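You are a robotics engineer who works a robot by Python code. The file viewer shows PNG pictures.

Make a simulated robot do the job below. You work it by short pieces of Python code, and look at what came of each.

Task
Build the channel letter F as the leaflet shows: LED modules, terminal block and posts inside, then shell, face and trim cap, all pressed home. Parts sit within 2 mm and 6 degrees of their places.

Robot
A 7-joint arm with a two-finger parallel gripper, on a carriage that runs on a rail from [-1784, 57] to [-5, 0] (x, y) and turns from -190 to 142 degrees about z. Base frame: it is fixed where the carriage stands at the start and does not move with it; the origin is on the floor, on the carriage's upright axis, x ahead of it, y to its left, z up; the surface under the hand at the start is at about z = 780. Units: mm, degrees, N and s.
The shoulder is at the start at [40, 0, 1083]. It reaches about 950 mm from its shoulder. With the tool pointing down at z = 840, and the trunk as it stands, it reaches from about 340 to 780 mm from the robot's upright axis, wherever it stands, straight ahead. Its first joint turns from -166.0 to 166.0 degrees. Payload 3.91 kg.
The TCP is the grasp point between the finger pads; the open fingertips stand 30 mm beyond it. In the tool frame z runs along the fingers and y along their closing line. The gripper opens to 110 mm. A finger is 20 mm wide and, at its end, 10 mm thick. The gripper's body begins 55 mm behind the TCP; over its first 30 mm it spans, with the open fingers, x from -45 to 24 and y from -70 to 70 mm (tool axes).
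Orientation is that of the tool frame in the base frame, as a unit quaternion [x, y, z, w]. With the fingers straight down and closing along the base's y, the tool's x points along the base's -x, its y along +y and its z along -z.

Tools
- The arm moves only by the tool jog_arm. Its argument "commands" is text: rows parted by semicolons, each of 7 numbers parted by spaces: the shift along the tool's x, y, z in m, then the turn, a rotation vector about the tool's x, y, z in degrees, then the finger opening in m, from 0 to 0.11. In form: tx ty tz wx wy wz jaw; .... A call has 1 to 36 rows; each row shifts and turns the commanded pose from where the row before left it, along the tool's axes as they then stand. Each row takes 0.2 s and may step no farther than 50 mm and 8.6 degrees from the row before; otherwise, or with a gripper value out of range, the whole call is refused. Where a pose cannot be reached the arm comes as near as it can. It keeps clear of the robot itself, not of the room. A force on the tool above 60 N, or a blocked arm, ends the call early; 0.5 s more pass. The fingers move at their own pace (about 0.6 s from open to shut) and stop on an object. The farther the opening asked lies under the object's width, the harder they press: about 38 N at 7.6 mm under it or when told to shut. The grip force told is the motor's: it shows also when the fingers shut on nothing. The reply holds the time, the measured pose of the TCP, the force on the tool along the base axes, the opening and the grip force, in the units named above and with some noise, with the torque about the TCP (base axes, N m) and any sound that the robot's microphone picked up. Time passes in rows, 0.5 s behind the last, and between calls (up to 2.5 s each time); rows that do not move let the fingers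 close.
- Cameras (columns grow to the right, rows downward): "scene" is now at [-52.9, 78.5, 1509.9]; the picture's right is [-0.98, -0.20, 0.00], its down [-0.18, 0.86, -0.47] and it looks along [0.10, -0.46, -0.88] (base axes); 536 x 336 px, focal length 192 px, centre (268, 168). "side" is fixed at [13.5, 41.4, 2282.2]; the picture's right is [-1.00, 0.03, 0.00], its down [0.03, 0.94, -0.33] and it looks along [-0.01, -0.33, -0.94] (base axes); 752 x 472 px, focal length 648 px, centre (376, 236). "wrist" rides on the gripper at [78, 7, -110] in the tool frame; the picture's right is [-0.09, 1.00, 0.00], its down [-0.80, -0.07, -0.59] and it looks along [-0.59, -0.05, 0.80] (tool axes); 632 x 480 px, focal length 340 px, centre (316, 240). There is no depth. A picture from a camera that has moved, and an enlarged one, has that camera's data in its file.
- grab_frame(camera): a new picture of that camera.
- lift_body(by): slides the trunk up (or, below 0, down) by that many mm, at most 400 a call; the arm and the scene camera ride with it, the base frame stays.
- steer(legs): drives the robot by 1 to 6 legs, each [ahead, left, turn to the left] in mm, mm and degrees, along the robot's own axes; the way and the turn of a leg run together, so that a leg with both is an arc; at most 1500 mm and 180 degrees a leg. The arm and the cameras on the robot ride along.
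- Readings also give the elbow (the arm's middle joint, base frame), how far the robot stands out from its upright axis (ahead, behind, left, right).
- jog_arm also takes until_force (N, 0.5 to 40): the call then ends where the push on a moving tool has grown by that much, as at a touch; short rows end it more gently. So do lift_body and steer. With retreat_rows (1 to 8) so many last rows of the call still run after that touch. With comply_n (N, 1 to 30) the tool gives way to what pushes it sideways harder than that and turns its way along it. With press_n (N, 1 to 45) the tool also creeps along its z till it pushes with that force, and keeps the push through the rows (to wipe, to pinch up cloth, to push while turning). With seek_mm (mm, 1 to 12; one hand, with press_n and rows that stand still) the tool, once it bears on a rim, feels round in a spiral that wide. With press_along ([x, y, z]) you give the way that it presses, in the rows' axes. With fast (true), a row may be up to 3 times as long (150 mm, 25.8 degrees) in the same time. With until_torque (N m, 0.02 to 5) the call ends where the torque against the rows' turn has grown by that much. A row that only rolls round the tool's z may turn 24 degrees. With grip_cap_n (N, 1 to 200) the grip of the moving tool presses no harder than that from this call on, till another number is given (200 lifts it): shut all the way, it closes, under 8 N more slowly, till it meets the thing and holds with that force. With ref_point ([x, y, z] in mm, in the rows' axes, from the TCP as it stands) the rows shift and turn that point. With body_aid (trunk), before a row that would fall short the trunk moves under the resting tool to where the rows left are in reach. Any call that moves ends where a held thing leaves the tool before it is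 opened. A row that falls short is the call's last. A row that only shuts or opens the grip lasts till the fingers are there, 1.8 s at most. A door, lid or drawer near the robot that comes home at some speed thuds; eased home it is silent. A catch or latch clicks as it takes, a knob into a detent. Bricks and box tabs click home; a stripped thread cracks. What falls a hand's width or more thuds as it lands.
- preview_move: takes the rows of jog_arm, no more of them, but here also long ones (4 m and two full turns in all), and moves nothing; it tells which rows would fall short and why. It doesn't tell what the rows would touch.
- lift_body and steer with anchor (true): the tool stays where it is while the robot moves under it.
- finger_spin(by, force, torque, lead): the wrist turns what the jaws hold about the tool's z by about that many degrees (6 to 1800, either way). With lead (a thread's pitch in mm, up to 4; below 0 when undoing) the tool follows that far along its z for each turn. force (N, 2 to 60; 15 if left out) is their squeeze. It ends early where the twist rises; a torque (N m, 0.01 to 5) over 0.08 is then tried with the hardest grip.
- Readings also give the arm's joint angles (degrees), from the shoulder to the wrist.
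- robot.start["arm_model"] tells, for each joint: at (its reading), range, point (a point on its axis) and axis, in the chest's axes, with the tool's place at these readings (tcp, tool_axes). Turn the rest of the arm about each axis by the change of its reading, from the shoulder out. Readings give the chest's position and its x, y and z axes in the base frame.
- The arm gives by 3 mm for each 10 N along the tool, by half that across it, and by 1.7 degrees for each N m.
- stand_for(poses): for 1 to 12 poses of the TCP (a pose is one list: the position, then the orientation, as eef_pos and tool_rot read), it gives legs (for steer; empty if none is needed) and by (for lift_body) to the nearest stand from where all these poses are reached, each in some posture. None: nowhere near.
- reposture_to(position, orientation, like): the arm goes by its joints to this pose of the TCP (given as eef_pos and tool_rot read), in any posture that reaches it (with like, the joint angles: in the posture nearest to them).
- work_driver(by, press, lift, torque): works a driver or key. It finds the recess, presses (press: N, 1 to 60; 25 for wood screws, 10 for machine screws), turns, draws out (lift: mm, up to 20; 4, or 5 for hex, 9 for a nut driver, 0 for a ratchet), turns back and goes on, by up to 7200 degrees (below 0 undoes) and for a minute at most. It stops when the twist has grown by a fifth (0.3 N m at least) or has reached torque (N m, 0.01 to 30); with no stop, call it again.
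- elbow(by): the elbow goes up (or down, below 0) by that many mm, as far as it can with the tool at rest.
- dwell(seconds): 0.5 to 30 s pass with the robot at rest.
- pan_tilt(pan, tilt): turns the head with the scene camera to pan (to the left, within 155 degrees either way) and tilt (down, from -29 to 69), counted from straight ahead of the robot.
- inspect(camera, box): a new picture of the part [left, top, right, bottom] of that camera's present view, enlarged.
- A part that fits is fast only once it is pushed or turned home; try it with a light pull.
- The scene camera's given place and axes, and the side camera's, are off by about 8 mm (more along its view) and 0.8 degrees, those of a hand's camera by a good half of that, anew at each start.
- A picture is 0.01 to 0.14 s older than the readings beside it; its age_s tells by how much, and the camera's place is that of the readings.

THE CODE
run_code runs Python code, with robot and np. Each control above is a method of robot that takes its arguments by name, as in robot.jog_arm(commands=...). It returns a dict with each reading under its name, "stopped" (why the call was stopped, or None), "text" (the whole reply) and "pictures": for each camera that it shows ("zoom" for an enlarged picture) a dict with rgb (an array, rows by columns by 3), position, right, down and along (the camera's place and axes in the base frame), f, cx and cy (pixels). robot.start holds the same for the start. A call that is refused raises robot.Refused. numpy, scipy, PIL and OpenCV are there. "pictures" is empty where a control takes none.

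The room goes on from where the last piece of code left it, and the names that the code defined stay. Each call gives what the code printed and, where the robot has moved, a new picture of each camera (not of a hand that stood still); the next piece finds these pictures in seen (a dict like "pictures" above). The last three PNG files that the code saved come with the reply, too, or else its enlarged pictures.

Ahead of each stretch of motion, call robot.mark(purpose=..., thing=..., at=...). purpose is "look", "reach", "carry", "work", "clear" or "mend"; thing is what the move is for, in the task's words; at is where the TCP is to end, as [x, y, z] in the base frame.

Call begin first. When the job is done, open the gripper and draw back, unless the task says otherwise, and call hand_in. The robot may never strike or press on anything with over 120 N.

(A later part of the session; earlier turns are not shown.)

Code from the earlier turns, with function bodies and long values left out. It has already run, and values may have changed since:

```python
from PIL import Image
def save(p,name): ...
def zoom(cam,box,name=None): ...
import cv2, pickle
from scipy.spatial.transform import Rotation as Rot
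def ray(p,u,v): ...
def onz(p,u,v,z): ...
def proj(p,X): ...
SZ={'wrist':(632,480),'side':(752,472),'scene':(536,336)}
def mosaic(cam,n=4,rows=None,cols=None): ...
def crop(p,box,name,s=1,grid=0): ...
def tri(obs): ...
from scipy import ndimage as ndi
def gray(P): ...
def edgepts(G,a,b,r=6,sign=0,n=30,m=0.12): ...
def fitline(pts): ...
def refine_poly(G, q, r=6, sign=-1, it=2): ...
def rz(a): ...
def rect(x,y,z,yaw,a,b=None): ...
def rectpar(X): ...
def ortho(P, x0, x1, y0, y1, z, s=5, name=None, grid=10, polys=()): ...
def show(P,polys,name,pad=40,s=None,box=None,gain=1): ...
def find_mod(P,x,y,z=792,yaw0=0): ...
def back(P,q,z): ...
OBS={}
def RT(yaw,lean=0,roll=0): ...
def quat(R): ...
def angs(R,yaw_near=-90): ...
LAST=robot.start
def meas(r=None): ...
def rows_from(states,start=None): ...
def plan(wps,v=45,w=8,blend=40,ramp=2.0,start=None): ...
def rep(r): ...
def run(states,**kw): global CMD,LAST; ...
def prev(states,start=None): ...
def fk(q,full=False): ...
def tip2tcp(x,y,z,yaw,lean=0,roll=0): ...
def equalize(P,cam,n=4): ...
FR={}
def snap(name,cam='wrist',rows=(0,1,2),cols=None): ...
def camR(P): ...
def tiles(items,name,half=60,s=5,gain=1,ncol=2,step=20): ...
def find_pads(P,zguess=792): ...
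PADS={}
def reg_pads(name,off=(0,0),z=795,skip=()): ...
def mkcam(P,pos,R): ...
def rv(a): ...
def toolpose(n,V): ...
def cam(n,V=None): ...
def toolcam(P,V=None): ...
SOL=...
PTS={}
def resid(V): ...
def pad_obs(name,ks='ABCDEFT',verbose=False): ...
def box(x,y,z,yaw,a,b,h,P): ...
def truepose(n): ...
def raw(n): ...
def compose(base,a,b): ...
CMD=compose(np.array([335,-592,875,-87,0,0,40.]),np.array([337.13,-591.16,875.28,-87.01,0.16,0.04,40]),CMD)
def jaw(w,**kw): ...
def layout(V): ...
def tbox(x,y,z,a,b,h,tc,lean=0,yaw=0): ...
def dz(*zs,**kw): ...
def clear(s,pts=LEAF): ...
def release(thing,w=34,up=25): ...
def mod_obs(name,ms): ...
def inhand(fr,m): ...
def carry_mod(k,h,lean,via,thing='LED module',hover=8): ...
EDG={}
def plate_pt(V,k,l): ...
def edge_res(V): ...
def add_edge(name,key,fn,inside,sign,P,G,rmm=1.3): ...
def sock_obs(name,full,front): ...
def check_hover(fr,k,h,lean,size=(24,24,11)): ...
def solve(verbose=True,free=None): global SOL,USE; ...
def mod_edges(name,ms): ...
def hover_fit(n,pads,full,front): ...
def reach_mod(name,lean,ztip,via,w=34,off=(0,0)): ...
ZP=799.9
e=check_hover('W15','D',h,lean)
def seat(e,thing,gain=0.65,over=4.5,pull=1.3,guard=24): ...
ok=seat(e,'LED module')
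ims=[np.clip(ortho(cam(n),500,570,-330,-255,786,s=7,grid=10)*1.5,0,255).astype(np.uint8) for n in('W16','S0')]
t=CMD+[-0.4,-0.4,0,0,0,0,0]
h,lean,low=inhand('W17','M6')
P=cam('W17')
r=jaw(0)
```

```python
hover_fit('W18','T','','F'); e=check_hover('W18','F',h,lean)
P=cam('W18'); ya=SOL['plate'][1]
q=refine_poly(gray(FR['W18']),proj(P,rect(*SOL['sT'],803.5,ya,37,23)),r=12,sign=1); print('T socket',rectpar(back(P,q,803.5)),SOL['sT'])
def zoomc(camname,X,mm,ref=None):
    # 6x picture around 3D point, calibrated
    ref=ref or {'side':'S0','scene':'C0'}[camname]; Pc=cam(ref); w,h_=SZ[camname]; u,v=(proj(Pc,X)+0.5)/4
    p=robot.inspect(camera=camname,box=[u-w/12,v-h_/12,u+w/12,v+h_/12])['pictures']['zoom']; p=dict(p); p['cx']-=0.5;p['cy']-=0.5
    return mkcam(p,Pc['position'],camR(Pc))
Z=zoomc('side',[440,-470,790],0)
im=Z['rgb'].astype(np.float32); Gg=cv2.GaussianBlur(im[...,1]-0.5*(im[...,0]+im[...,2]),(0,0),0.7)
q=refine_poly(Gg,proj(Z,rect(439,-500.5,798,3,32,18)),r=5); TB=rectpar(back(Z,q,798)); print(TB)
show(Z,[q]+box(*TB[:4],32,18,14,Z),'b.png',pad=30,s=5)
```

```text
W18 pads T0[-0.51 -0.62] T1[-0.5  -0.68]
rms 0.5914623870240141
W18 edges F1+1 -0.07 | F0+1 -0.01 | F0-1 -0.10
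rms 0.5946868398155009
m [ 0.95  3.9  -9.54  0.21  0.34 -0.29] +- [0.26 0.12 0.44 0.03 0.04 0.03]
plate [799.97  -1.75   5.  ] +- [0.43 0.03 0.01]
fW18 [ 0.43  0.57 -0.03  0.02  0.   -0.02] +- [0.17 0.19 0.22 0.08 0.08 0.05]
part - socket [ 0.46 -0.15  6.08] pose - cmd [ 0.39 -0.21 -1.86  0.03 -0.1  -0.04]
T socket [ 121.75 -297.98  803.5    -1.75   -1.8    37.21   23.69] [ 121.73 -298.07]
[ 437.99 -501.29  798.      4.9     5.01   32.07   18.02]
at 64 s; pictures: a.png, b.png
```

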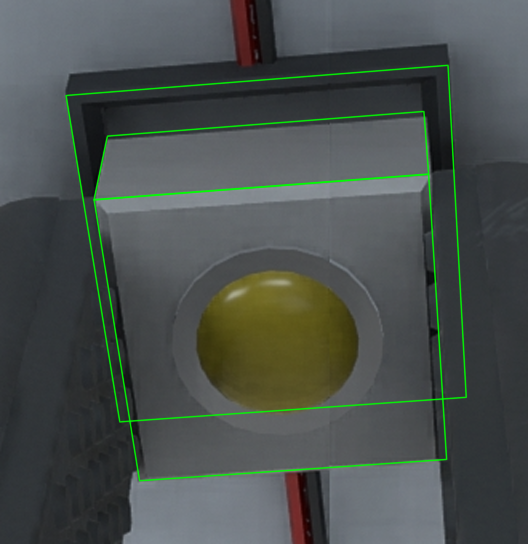

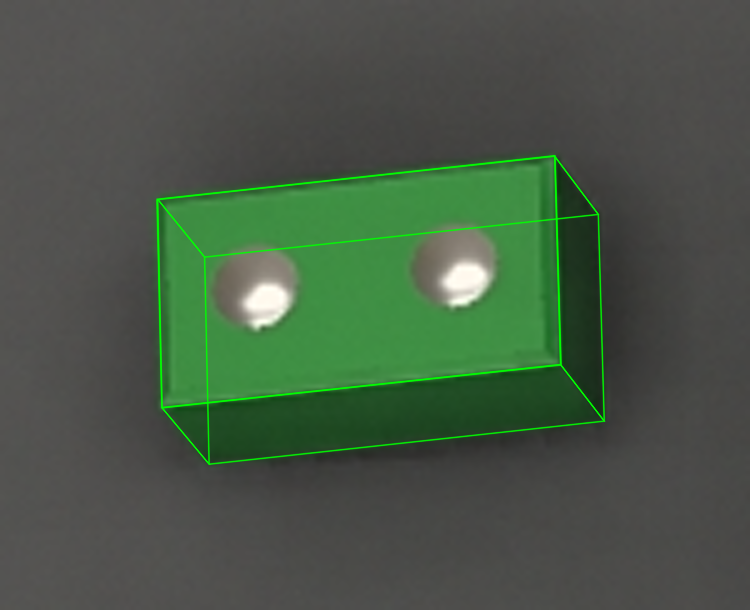

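```python
e[2]+=0.5
ok=seat(e,'LED module'); assert ok
r=release('LED module',w=34); assert 'pop' not in r['text']
ortho(cam('S2'),-40,470,-570,-260,826,s=2.8,name='a.png',grid=20)
```

```text
t 65.6 stop None | meas [ 120.   -345.    834.6   -91.78    0.16   -0.16   22.7 ] | err [-0.06 -0.59  3.19 -0.03  0.07 -0.16] | F [-0.3, -1.1, 11.8] T [0.12, -0.02, 0.03] grip 37.9
    joint angles: [73.6, 32.8, -3.7, 134.4, 9.6, 13.2, 5.8] / joints allow a turn about the tool's z of: [220.0, -250.0] / heard: snap
sank 6.2999999999999545 of 6.576057746570086
t 66.5 stop None | meas [ 119.1  -343.8   836.4   -91.78    0.     -0.16   22.7 ] | err [-0.96  0.61 -0.81 -0.03 -0.1  -0.16] | F [0.3, -1.0, 0.6] T [-0.07, 0.0, -0.03] grip 37.9
    joint angles: [73.3, 32.3, -3.9, 134.7, 9.6, 13.2, 5.9] / joints allow a turn about the tool's z of: [220.0, -250.0] / heard: pop
Traceback (most recent call last):
  File "code46", line 3, in <module>
    ok=seat(e,'LED module'); assert ok
                                    ^^
AssertionError
at 66 s; pictures: scene, wrist, side
```

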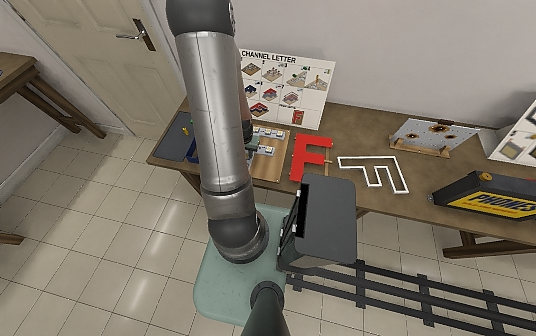

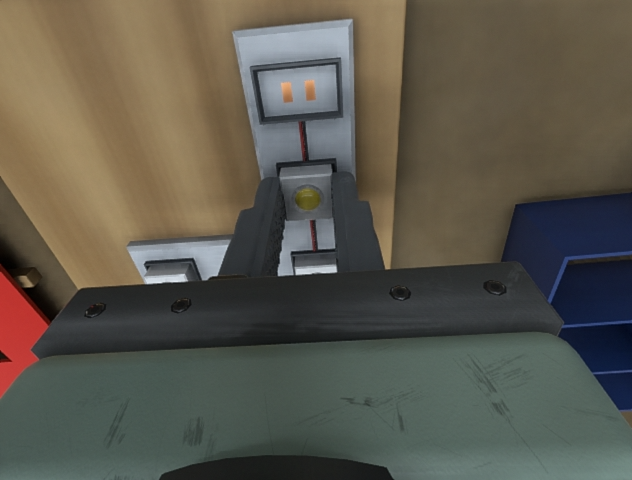

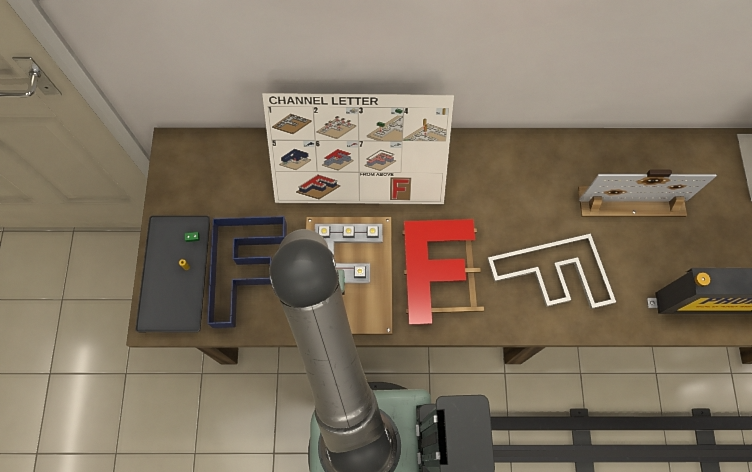

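```python
def light_pull(p=0.8):
    z1=LAST['eef_pos'][2]; d=z1+p-CMD[2]; r=dz(d*0.7,d)
    return 'pop' not in r['text'] and abs(r['eef_pos'][2]-z1)<0.5
def seat(e,thing,gain=0.65,over=4.8,guard=26):
    t=CMD.copy(); t[:2]-=gain*e[:2]; zs=CMD[2]-e[2]
    robot.mark(purpose='work',thing=thing,at=[t[0],t[1],zs])
    d=e[2]; zz=[zs+d-(d-5.2)*0.6,zs+5.2,zs+3.2,zs+1,zs-1.8,zs-over]
    z0=LAST['eef_pos'][2]
    r=run([np.r_[t[:2],z,t[3:]] for z in zz],until_force=guard); print('sank',z0-r['eef_pos'][2],'of',d)
    if r['stopped'] or 'snap' not in r['text']: return False
    return light_pull()
robot.mark(purpose='mend',thing='LED module',at=[120,-344.6,834.6])
t=CMD.copy(); t[1]-=0.3; t[0]+=0.2
r=run([np.r_[t[:2],z,t[3:]] for z in (840.5,842.5,840.3,838,835.6,833,830.3)],until_force=24)
assert 'snap' in r['text'] and not r['stopped']
assert light_pull()
r=release('LED module',w=34); assert 'pop' not in r['text']
ortho(cam('S2'),-40,470,-570,-260,826,s=2.8,name='a.png',grid=20)
```

```text
t 68.1 stop None | meas [ 121.   -344.4   834.9   -91.78    0.16   -0.16   22.7 ] | err [ 0.74  0.31  4.6  -0.03  0.07 -0.16] | F [-0.3, 1.8, 16.1] T [0.16, -0.04, 0.02] grip 37.4
    joint angles: [73.5, 32.8, -3.8, 134.3, 9.7, 13.2, 5.7] / joints allow a turn about the tool's z of: [220.0, -250.0] / heard: snap
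t 68.7 stop None | meas [ 121.   -344.4   834.9   -91.78    0.16   -0.16   22.7 ] | err [ 0.74  0.31 -0.8  -0.03  0.07 -0.16] | F [-0.1, -1.0, -0.5] T [0.03, -0.05, 0.02] grip 37.5
    joint angles: [73.5, 32.7, -3.8, 134.4, 9.7, 13.3, 5.7] / joints allow a turn about the tool's z of: [220.0, -250.0]
t 70.0 stop None | meas [ 120.2  -344.1   858.8   -91.94    0.24   -0.08   33.8 ] | err [-0.06  0.61 -1.9  -0.19  0.15 -0.08] | F [0.0, -0.1, 0.0] T [0.0, 0.05, -0.04] grip 0.1
    joint angles: [72.3, 28.6, -5.2, 134.8, 9.1, 17.0, 6.3] / joints allow a turn about the tool's z of: [220.0, -250.0]
at 70 s; pictures: scene, wrist, side, a.png
```

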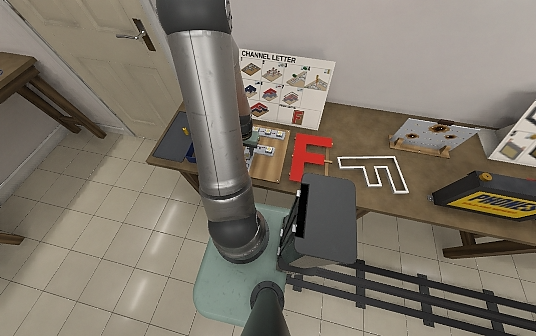

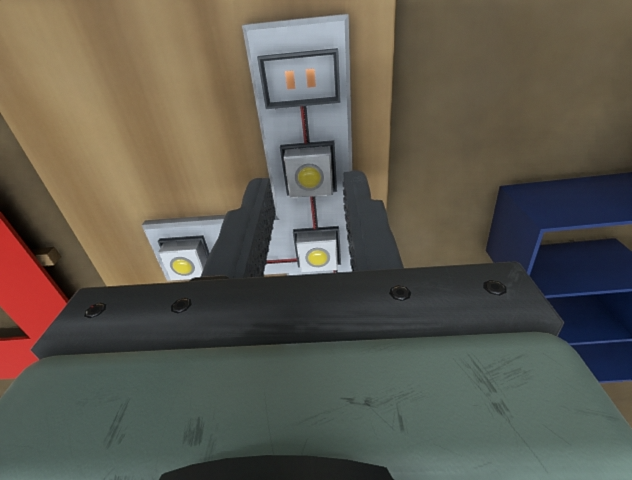

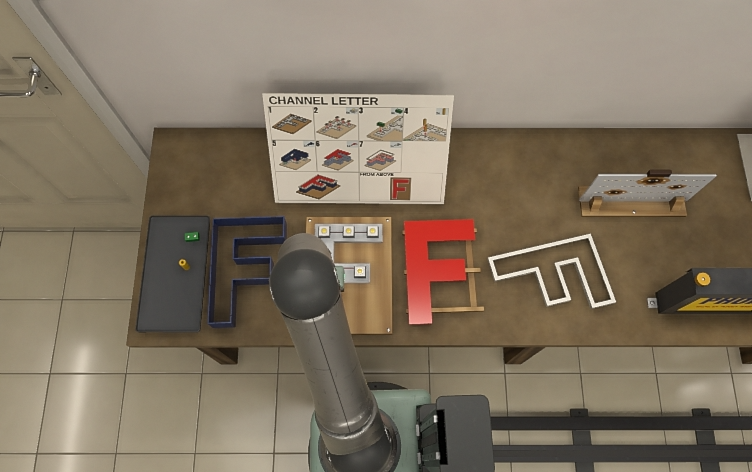

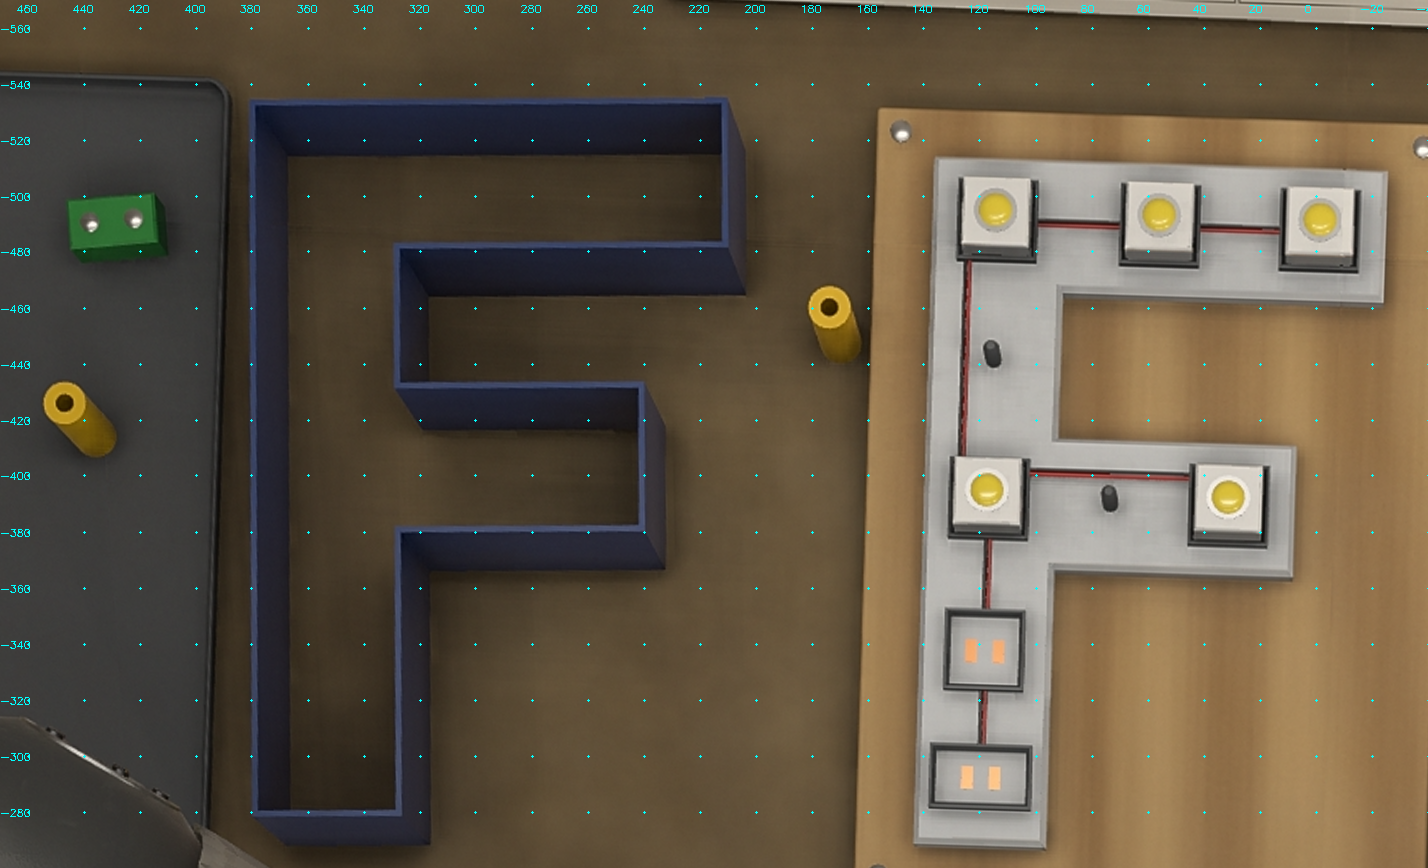

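```python
W19=snap('W19',rows=(0,1,2))
yaw=TB[3]-90; g=np.array([TB[0],TB[1]-0.8,821])
robot.mark(purpose='reach',thing='terminal block',at=list(g))
st=plan([[CMD[0]+12,CMD[1]-5,893,*CMD[3:6],38],[280,-425,903,-88,0,0,43],[g[0],g[1],893,yaw,0,0,43],[*g,yaw,0,0,43]],blend=[20,60,28],ramp=3)
r=run(st)
W20=snap('W20',rows=(0,1)); SOL['fW20']=np.zeros(6); P=cam('W20')
show(P,box(*TB[:4],32,18,14,P),'a.png',pad=100,s=1.6)
```

```text
t 73.1 stop None | meas [ 438.1  -502.7   818.4   -85.06    0.25    0.07   42.4 ] | err [ 0.11 -0.61 -2.6   0.04  0.25  0.07] | F [-0.1, 0.1, -0.2] T [-0.01, -0.01, 0.04] grip 0.0
    joint angles: [48.2, 60.6, -5.9, 71.6, 6.8, 48.3, 29.4] / joints allow a turn about the tool's z of: [170.0, -240.0]
at 73 s; pictures: scene, wrist, side, a.png
```

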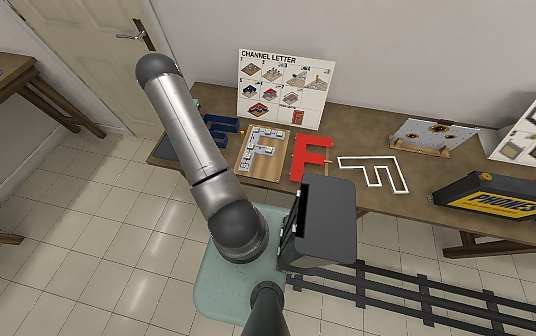

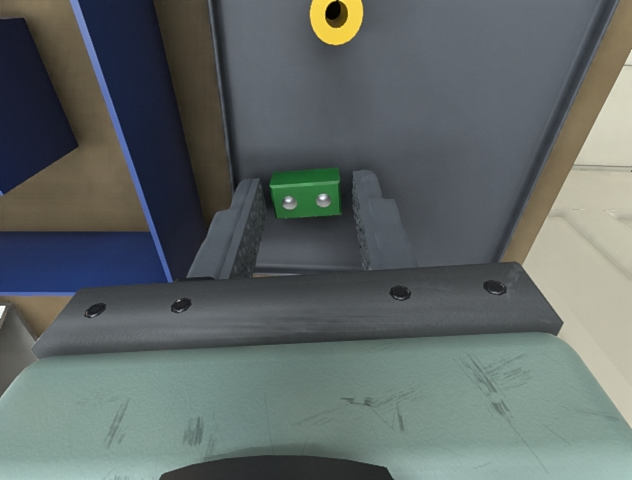

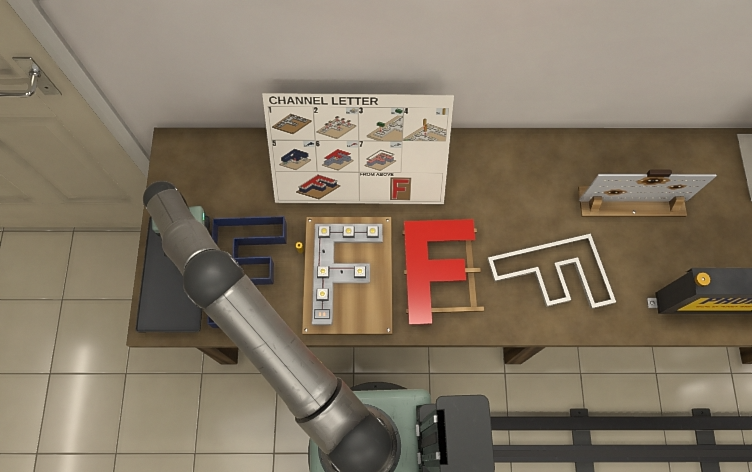

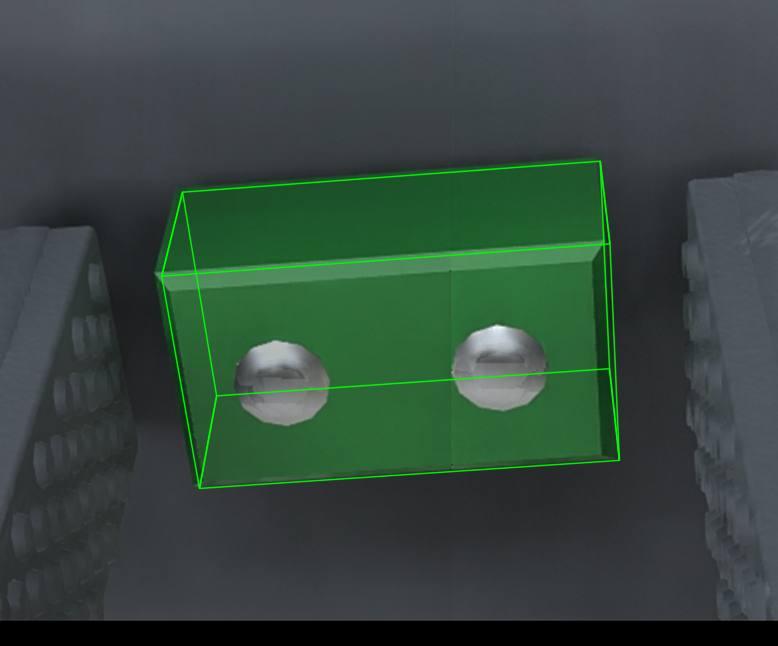

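```python
p,R=toolpose('W20',SOL); h=R.T@(np.r_[TB[0],TB[1]+0.15,783.2]-p); lean=angs(R)[1]; print(h,lean,raw('W20')); h[1]=0
s=SOL['sT']; ya=SOL['plate'][1]-90; g=np.r_[s,ZP]-RT(ya,lean)@h
c0=CMD.copy(); c0[6]=0
st=plan([[CMD[0]-3,CMD[1],895,*CMD[3:6],0],[280,-415,903,-88,lean,0,0],[g[0],g[1],885,ya,lean,0,0],[g[0],g[1],g[2]+9,ya,lean,0,0]],blend=[28,60,25],ramp=3,start=c0)
r=prev(st,c0); assert 'every row' in r['text']
r=jaw(0); assert 28<r['opening']<33
robot.mark(purpose='carry',thing='terminal block',at=list(g)); r=run(st)
hover_fit('W21','','','F')
```

```text
[ 0.78 -0.02 35.49] 0.1070888470063982 [ 438.19 -501.25  818.97  -84.96    0.11    0.1 ]
every row is in reach
t 73.6 stop None | meas [ 437.8  -502.2   820.2   -85.06    0.25    0.07   30.7 ] | err [-0.19 -0.11 -0.8   0.04  0.25  0.07] | F [0.3, 0.5, -0.5] T [0.02, 0.02, 0.01] grip 37.6
    mean force: [0.27, -0.4, -0.16] / joint angles: [48.2, 60.5, -5.9, 71.6, 6.8, 48.4, 29.4] / joints allow a turn about the tool's z of: [170.0, -240.0]
t 76.9 stop None | meas [ 123.2  -299.4   844.5   -91.62    0.24    0.08   30.7 ] | err [ 1.49 -0.49  0.12  0.13  0.13  0.08] | F [-0.7, -0.3, -0.2] T [0.03, 0.01, -0.02] grip 38.0
    joint angles: [71.0, 28.9, -3.7, 142.1, 10.0, 9.5, 7.5] / joints allow a turn about the tool's z of: [230.0, -260.0]
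W21 edges F1+1 -0.50 | F0+1 -0.84 | F0-1 -0.84
code31:10: RuntimeWarning: invalid value encountered in sqrt
  SOL=un(o.x); sd=un(np.sqrt(np.diag(np.linalg.pinv(o.jac.T@o.jac))))
rms 0.5968079050293924
m [ 0.9   3.92 -9.46  0.22  0.34 -0.28] +- [0.26 0.12 0.43 0.03 0.04 0.03]
plate [799.94  -1.76   5.  ] +- [0.42 0.03 0.01]
fW21 [-0.72  0.48 -0.04  0.01  0.02 -0.  ] +- [0.18 0.24 0.26 0.08 0.08 0.08]
at 77 s; pictures: scene, wrist, side, 352_zoom.png, 353_zoom.png, 354_zoom.png
```

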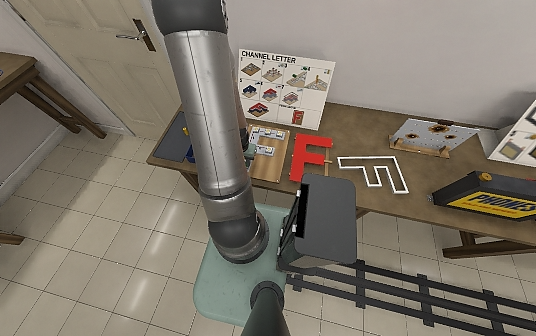

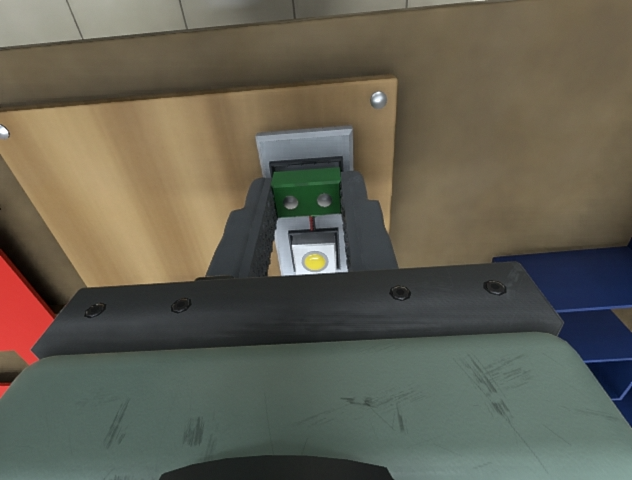

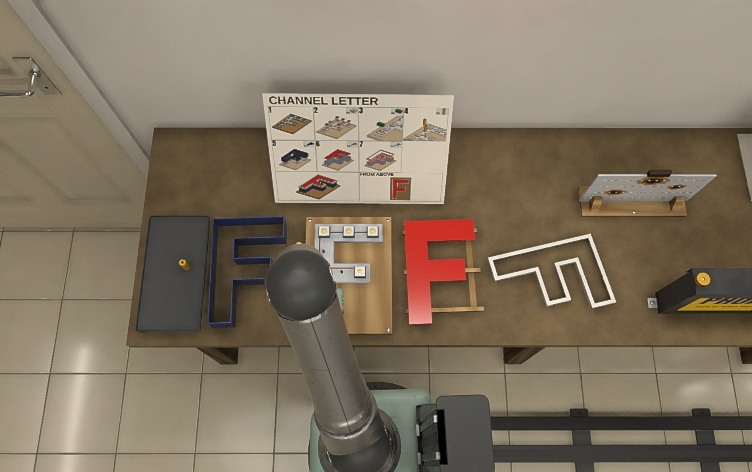

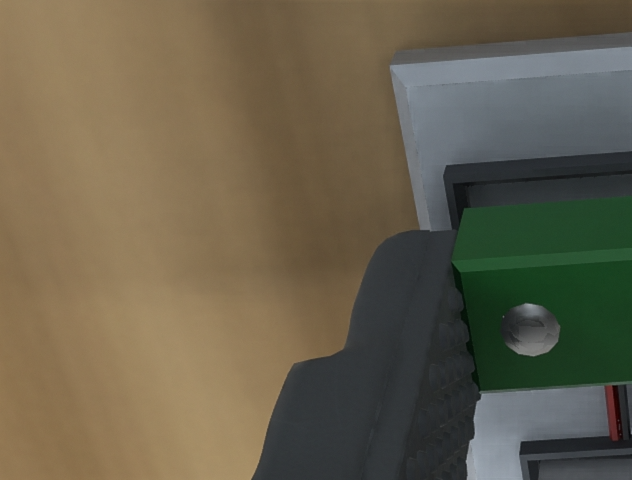

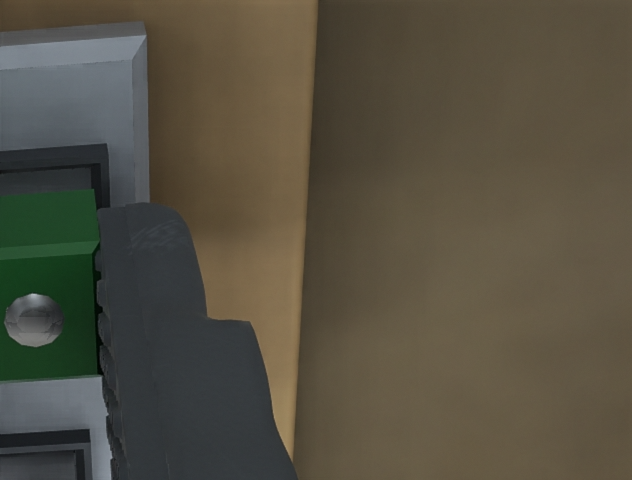

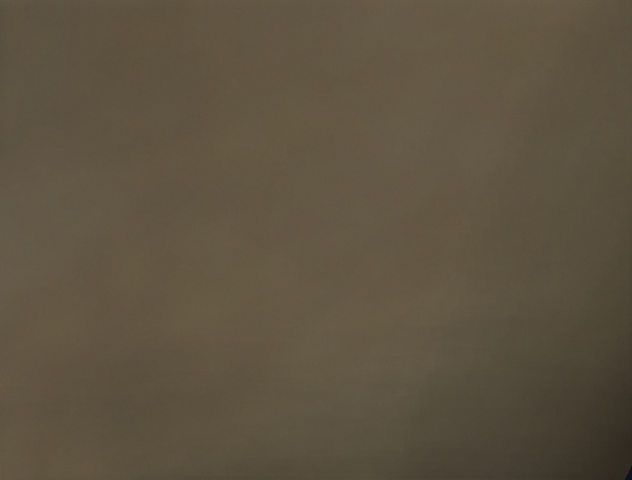

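```python
P=cam('W21')
print(add_edge('W21',('T',1,1),lambda V:plate_pt(V,'T',[[-14,V['rim'][0]-3,0],[14,V['rim'][0]-3,0]]),plate_pt(SOL,'T',[0,0,0]),1,P,gray(FR['W21'])))
solve(['fW21'],free=['fW21'])
e=check_hover('W21','T',h,lean,size=(18,32,15))
ST1=plate_pt(SOL,'A',[0,50.5,10]); ST2=plate_pt(SOL,'D',[-43.5,0,10]); print(ST1,ST2)
tiles([(FR[n],*proj(cam(n),X)) for n,X in(('W3',ST1),('W6',ST1),('W8',ST1),('W11',ST2),('W15',ST2),('W0',ST2))],'b.png',half=70,s=3,ncol=3,gain=1.4)
```

```text
[-0.05 -0.09]
rms 0.5971121051475272
fW21 [-0.71  0.6   0.07 -0.    0.03  0.01] +- [0.08 0.09 0.19 0.08 0.08 0.07]
part - socket [0.44 0.5  8.78] pose - cmd [ 0.6   0.39 -0.18  0.16  0.    0.12]
[ 117.15 -449.78  809.94] [  75.23 -397.93  809.94]
at 77 s; pictures: a.png, b.png
```

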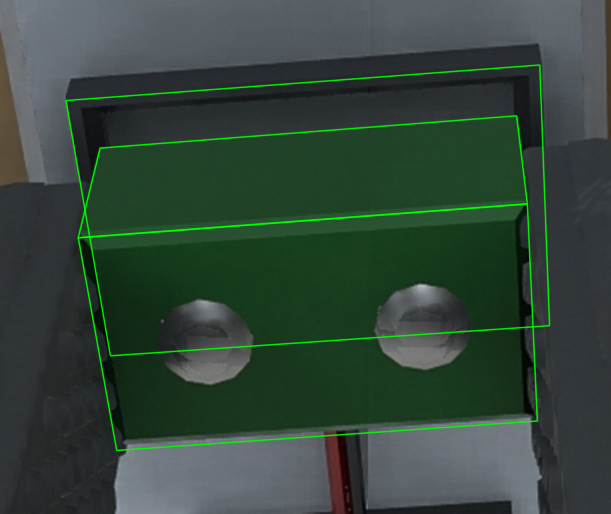

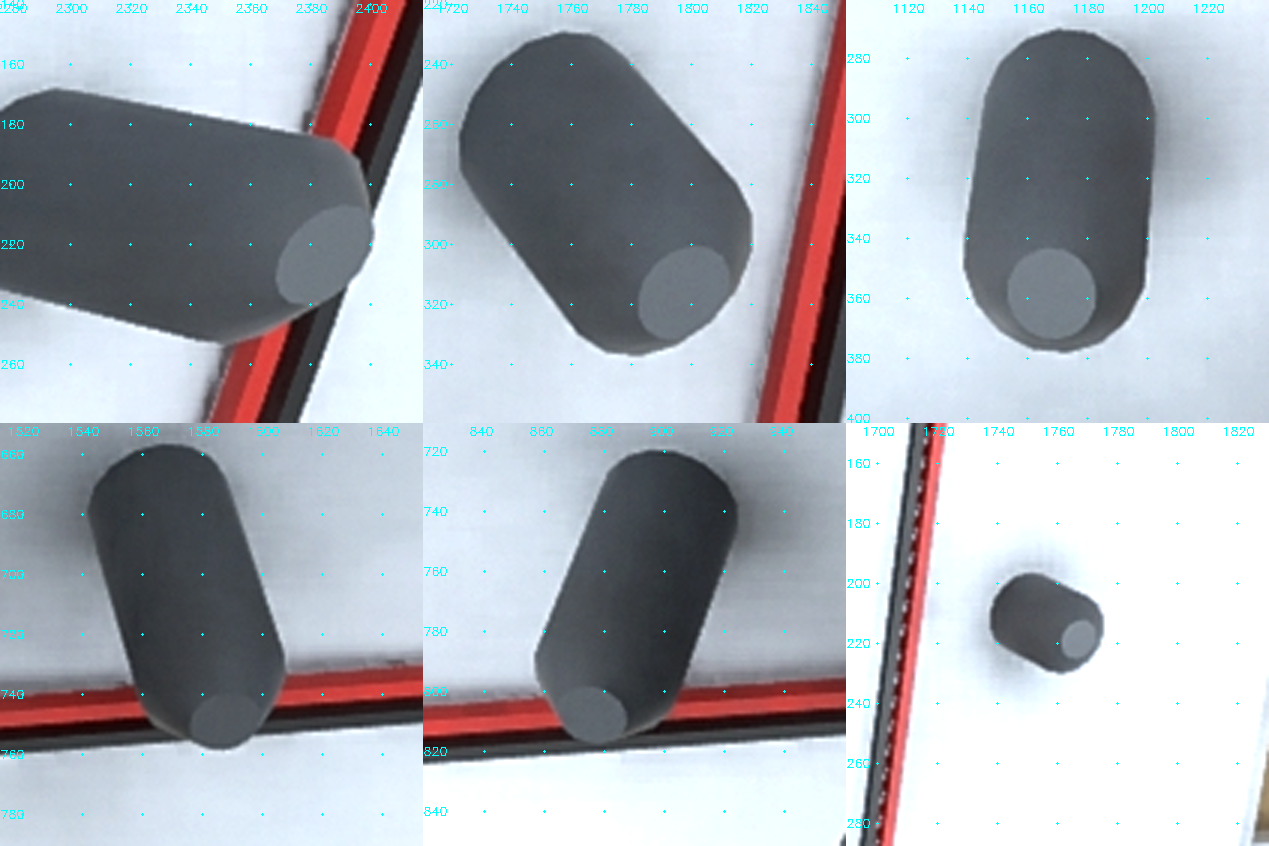

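```python
ok=seat(e,'terminal block'); assert ok
r=release('terminal block',w=42); assert 'pop' not in r['text']
ST1=tri([(cam('W3'),2385,223.5),(cam('W6'),1797.8,316),(cam('W8'),1168,358.3)]); ST2=tri([(cam('W11'),1587.5,748.5),(cam('W15'),877,808),(cam('W0'),1767,218.5)])
print(ST1,ST2)
def circ(x,y,z,r,n=40): a=np.linspace(0,2*np.pi,n,endpoint=False); return np.c_[x+r*np.cos(a),y+r*np.sin(a),np.full(n,z)]
def post_top(P,u,v,z=822):
    # centre of the dark hole in the post's top
    c=onz(P,u,v,z); s=12
    im=ortho(P,c[0]-10,c[0]+10,c[1]-10,c[1]+10,z,s=s,grid=0).astype(np.float32)[...,:2].mean(2)
    m=im>0.9*np.percentile(im,85); lab,n=ndi.label(m); m=lab==1+np.argmax(ndi.sum(m,lab,range(1,n+1))); f=ndi.binary_fill_holes(m); hole=ndi.binary_opening(f&~m,iterations=3)
    cy,cx=ndi.center_of_mass(hole); X=np.array([c[0]+10-cx/s,c[1]-10+cy/s,z]); print('  hole d',2*np.sqrt(hole.sum()/np.pi)/s,'outer',2*np.sqrt(f.sum()/np.pi)/s,X)
    return (P,*proj(P,X))
PS=cam('S2')
PA=tri([post_top(cam('W8'),442*4,106*4),post_top(cam('W6'),598*4,96*4),post_top(cam('W0'),1500,622),post_top(PS,*proj(PS,[174,-461,826]))]); print(PA)
PB=post_top(Z,*proj(Z,[447,-426.5,826]),z=PA[2]+3.2); PB=onz(*PB,PA[2]+3.2); print(PB)
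P=cam('W8'); show(P,[proj(P,circ(*PA,7.5)),proj(P,circ(*PA[:2],780,7.5)),proj(P,circ(*ST1[:2],800,3))],'a.png',s=1.2)
P=cam('W20'); show(P,[proj(P,circ(*PB,7.5))],'b.png',s=1.2)
```

```text
t 78.3 stop None | meas [ 121.1  -299.5   834.1   -91.62    0.08    0.08   30.7 ] | err [-0.32 -0.26  3.3   0.13 -0.03  0.08] | F [0.1, 1.1, 20.3] T [0.06, -0.02, -0.02] grip 37.9
    joint angles: [71.9, 30.5, -2.9, 141.8, 10.2, 8.1, 7.1] / joints allow a turn about the tool's z of: [230.0, -260.0] / heard: snap
sank 10.399999999999977 of 8.780192138033499
t 78.8 stop None | meas [ 121.1  -299.5   834.1   -91.62    0.08    0.08   30.7 ] | err [-0.32 -0.26 -0.8   0.13 -0.03  0.08] | F [0.4, -2.7, 5.7] T [0.01, -0.02, 0.0] grip 37.5
    joint angles: [71.7, 30.3, -3.0, 141.9, 10.2, 8.1, 7.2] / joints allow a turn about the tool's z of: [230.0, -260.0]
t 80.5 stop None | meas [ 120.9  -299.6   860.1   -91.62    0.08    0.08   41.9 ] | err [-0.52 -0.36  0.2   0.13 -0.03  0.08] | F [0.2, -0.3, 0.7] T [-0.01, 0.0, 0.01] grip 0.0
    joint angles: [70.2, 25.9, -4.9, 142.2, 9.5, 12.3, 7.7] / joints allow a turn about the tool's z of: [220.0, -260.0]
[ 117.13 -450.26  815.91] [  74.75 -397.96  815.81]
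  hole d 6.556639270035947 outer 14.541493244510646 [ 173.57 -461.36  822.  ]
  hole d 6.539084648788587 outer 14.532978064534056 [ 171.92 -461.33  822.  ]
  hole d 6.7414818989610135 outer 14.724579525323493 [ 173.3  -463.56  822.  ]
  hole d 6.912441731595293 outer 14.70625322029102 [ 174.41 -461.83  822.  ]
[ 174.8  -463.06  818.39]
  hole d 6.830733792922543 outer 14.882561242481787 [ 448.36 -427.58  821.59]
[ 448.36 -427.58  821.59]
at 81 s; pictures: scene, wrist, side, a.png, b.png
```

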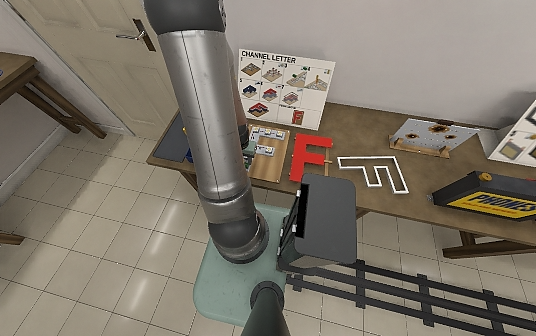

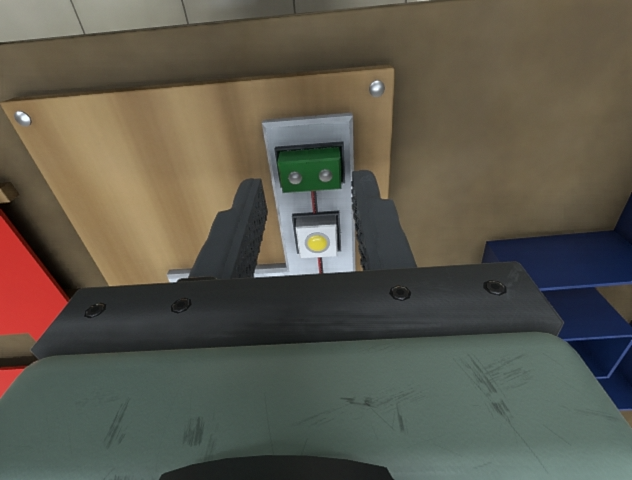

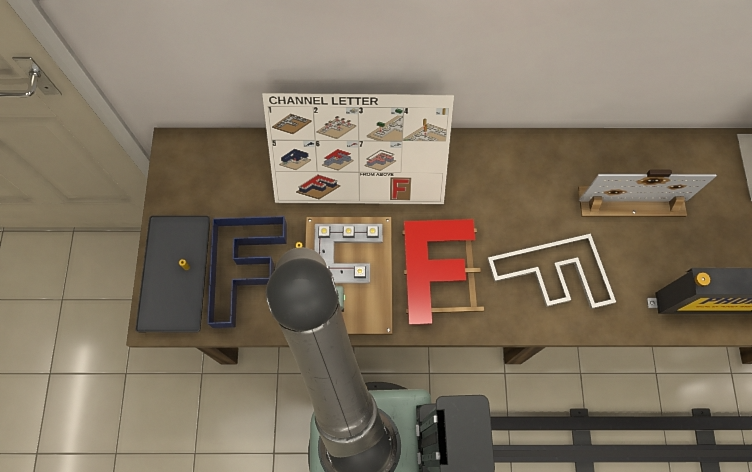

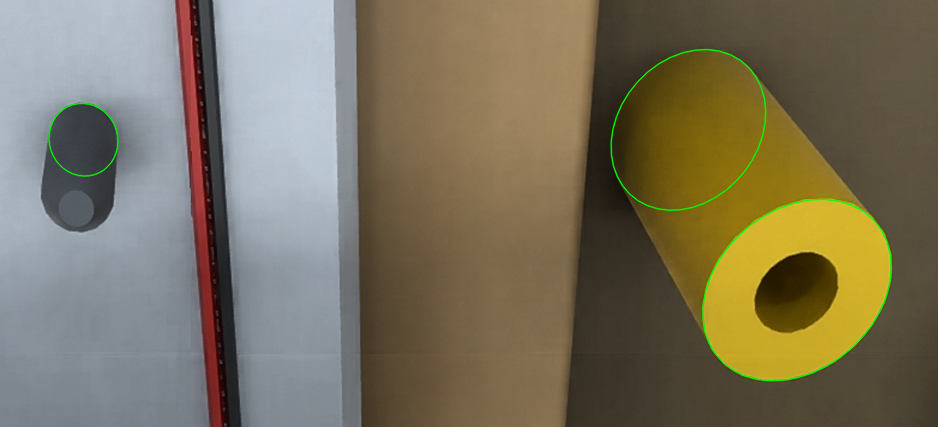

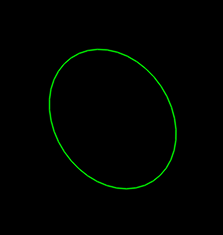

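```python
SOL['fW20']=np.zeros(6)
_solve=solve
def solve(verbose=True,free=None):
    use={k[0] for k in [*OBS,*PADS,*PTS,*EDG]}
    for n in use:
        if FR[n]['cam']=='wrist': SOL.setdefault('f'+n,np.zeros(6))
    if free is None: free=[k for k in SOL if not(k.startswith('fW') and k[1:] not in use)]
    _solve(verbose,free)
W22=snap('W22',rows=(0,1,2))
ya=SOL['plate'][1]-90; g=np.array([PA[0],PA[1],832])
robot.mark(purpose='reach',thing='post',at=list(g))
r=run(plan([[CMD[0]+3,CMD[1]-12,880,ya,0,0,38],[g[0],g[1],885,ya,0,0,27],[*g,ya,0,0,27]],blend=[20,22],ramp=3))
W23=snap('W23',rows=(0,1)); SOL['fW23']=np.zeros(6); P=cam('W23')
o=post_top(P,*proj(P,PA),z=PA[2])
show(P,[proj(P,circ(*PA,7.5)),proj(P,circ(*PA[:2],780,7.5))],'a.png',s=1.5,pad=100)
```

```text
t 82.7 stop None | meas [ 175.9  -463.5   830.9   -91.95    0.16    0.16   25.7 ] | err [ 1.1  -0.44 -1.1  -0.18  0.16  0.16] | F [0.1, -0.4, -0.3] T [0.01, -0.02, 0.0] grip 0.0
    joint angles: [67.9, 42.7, -7.1, 110.1, 9.9, 28.0, 10.0] / joints allow a turn about the tool's z of: [210.0, -240.0]
scipy/ndimage/_measurements.py:1550: RuntimeWarning: invalid value encountered in scalar divide
  results = [sum_labels(input * grids[dir].astype(float), labels, index) / normalizer
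  hole d 0.0 outer 12.839703860266987 [   nan    nan 818.39]
at 83 s; pictures: scene, wrist, side, a.png
```

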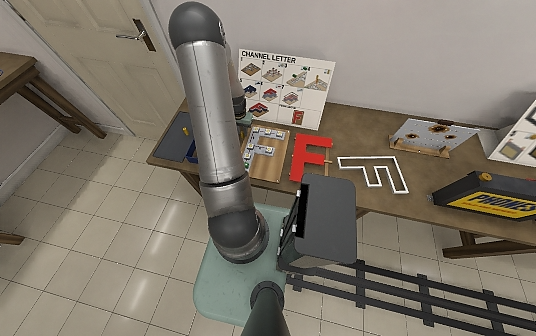

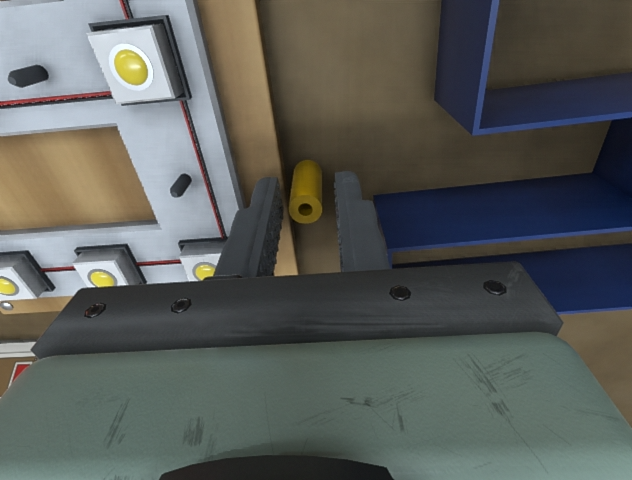

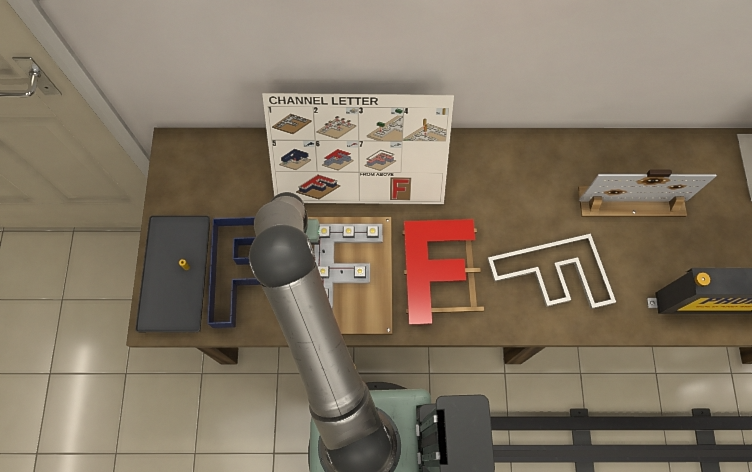

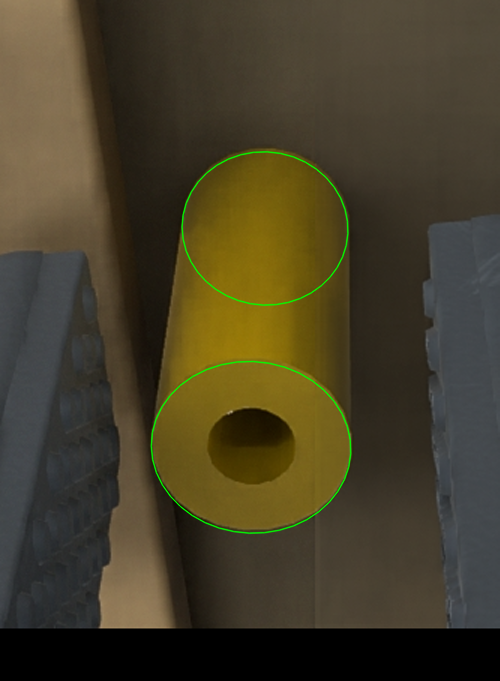

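```python
p,R=toolpose('W23',SOL); h=R.T@(np.r_[PA[0],PA[1]+0.25,780]-p); lean=angs(R)[1]; print(h,lean); h[1]=0
r=jaw(0); assert 11<r['opening']<16
g=np.r_[ST1[:2],800]-RT(ya,lean)@h
robot.mark(purpose='carry',thing='post',at=list(g))
r=run(plan([[CMD[0],CMD[1],893,ya,lean,0,0],[g[0],g[1],893,ya,lean,0,0],[g[0],g[1],g[2]+21,ya,lean,0,0]],blend=[22,12],v=35,ramp=3))
W24=snap('W24',rows=(0,1,2)); SOL['fW24']=np.zeros(6); sock_obs('W24','DE','AB'); solve(['fW24'],free=['fW24'])
def check_post(n,ST,h,lean):
    p,R=toolpose(n,SOL); P=cam(n); tc=toolcam(FR[n]); Rl=Rot.from_euler('Y',-lean,degrees=True).as_matrix()
    e=p+R@h-np.r_[ST[:2],800]; print('post bottom - stud foot',e,'pose-cmd',(truepose(n)-CMD)[:6])
    show(P,[proj(P,circ(*ST[:2],800,3)),proj(tc,circ(0,0,0,7.5)@Rl.T+h),proj(tc,circ(0,0,-38.4,7.5)@Rl.T+h)],'a.png',s=2,pad=50); return e
e=check_post('W24',ST1,h,lean)
```

```text
[ 0.67 -0.74 51.05] 0.10303170117477412
t 83.3 stop None | meas [ 175.8  -463.5   831.    -91.46    0.16    0.16   13.7 ] | err [ 1.   -0.44 -1.    0.3   0.16  0.16] | F [0.4, 0.3, 0.0] T [0.0, -0.04, 0.0] grip 38.5
    mean force: [0.05, 0.0, 0.16] / joint angles: [68.0, 42.7, -7.0, 110.1, 9.8, 28.0, 9.7] / joints allow a turn about the tool's z of: [210.0, -240.0]
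t 85.1 stop None | meas [ 115.9  -452.    870.1   -91.46    0.16    0.16   13.7 ] | err [-1.21 -0.98 -1.94  0.3   0.06  0.16] | F [0.0, 0.4, 0.2] T [0.01, -0.03, 0.0] grip 37.8
    joint angles: [73.5, 35.7, -8.2, 115.5, 9.3, 29.6, 3.2] / joints allow a turn about the tool's z of: [210.0, -240.0]
W24 edges D1+1 0.12 | D0+1 0.17 | D0-1 0.08 | D1-1 0.18 | E1+1 0.09 | E0+1 -0.05 | E1-1 0.17 | B1+1 0.21 | B0+1 0.06 | B0-1 -0.02
rms 0.5906030805470133
fW24 [ 0.14 -0.15  0.37  0.07  0.   -0.01] +- [0.08 0.07 0.11 0.05 0.07 0.02]
post bottom - stud foot [-0.2  -0.85 19.37] pose-cmd [-0.02 -0.85 -1.63  0.35 -0.01  0.21]
at 85 s; pictures: scene, wrist, side, a.png
```

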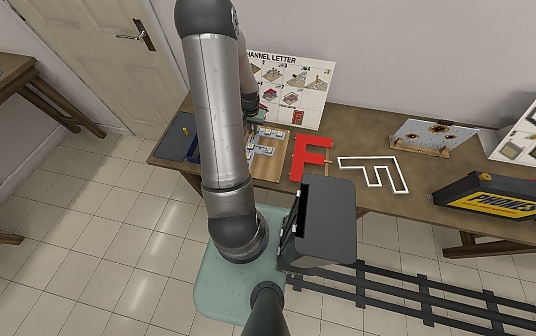

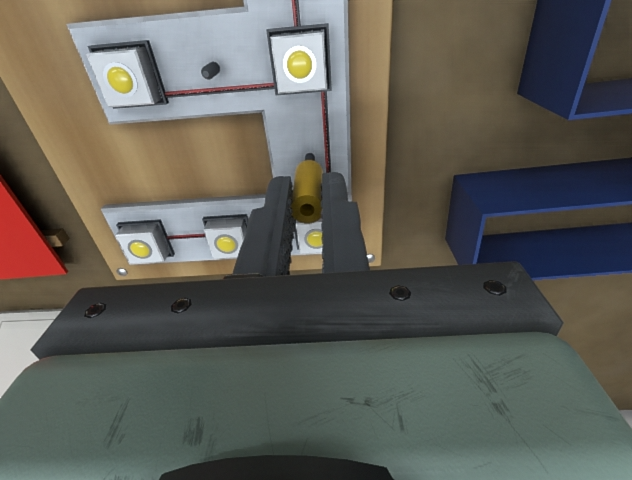

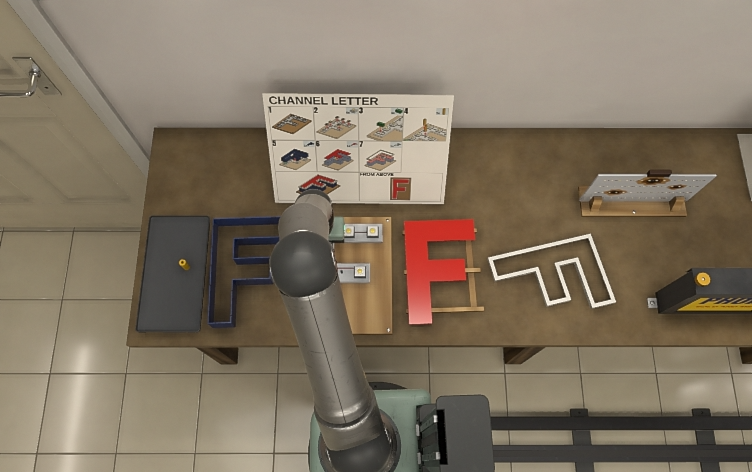

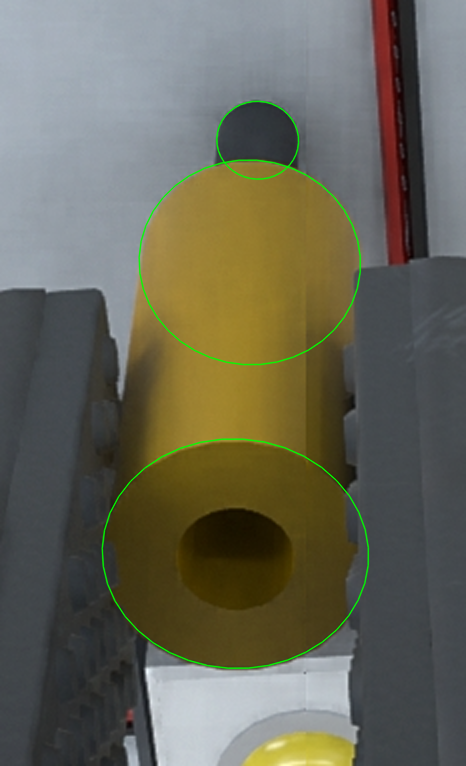

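```python
def seat_post(e,gain=0.7,over=4.5):
    t=CMD.copy(); t[:2]-=gain*e[:2]; zs=0.5*(CMD[2]-e[2]+g[2])
    robot.mark(purpose='work',thing='post',at=[t[0],t[1],zs]); z0=LAST['eef_pos'][2]
    r=run([np.r_[t[:2],zs+z,t[3:]] for z in (18.5,15.5,12.5,8.5,4.5,1.5,-1.5,-over)],until_force=22); print('sank',z0-r['eef_pos'][2],'of',e[2])
    if r['stopped'] or 'snap' not in r['text']: return False
    return light_pull(1.1)
ok=seat_post(e); print(ok)
```

```text
t 86.9 stop None | meas [ 117.6  -450.    851.4   -91.46    0.08    0.24   13.7 ] | err [ 0.35  0.42  4.04  0.3  -0.03  0.24] | F [1.3, 1.1, 10.8] T [0.07, -0.04, -0.04] grip 37.4
    joint angles: [73.8, 38.1, -7.6, 115.6, 9.9, 27.1, 2.8] / joints allow a turn about the tool's z of: [220.0, -240.0]
sank 18.700000000000045 of 19.36936143632795
False
at 87 s; pictures: scene, wrist, side
```

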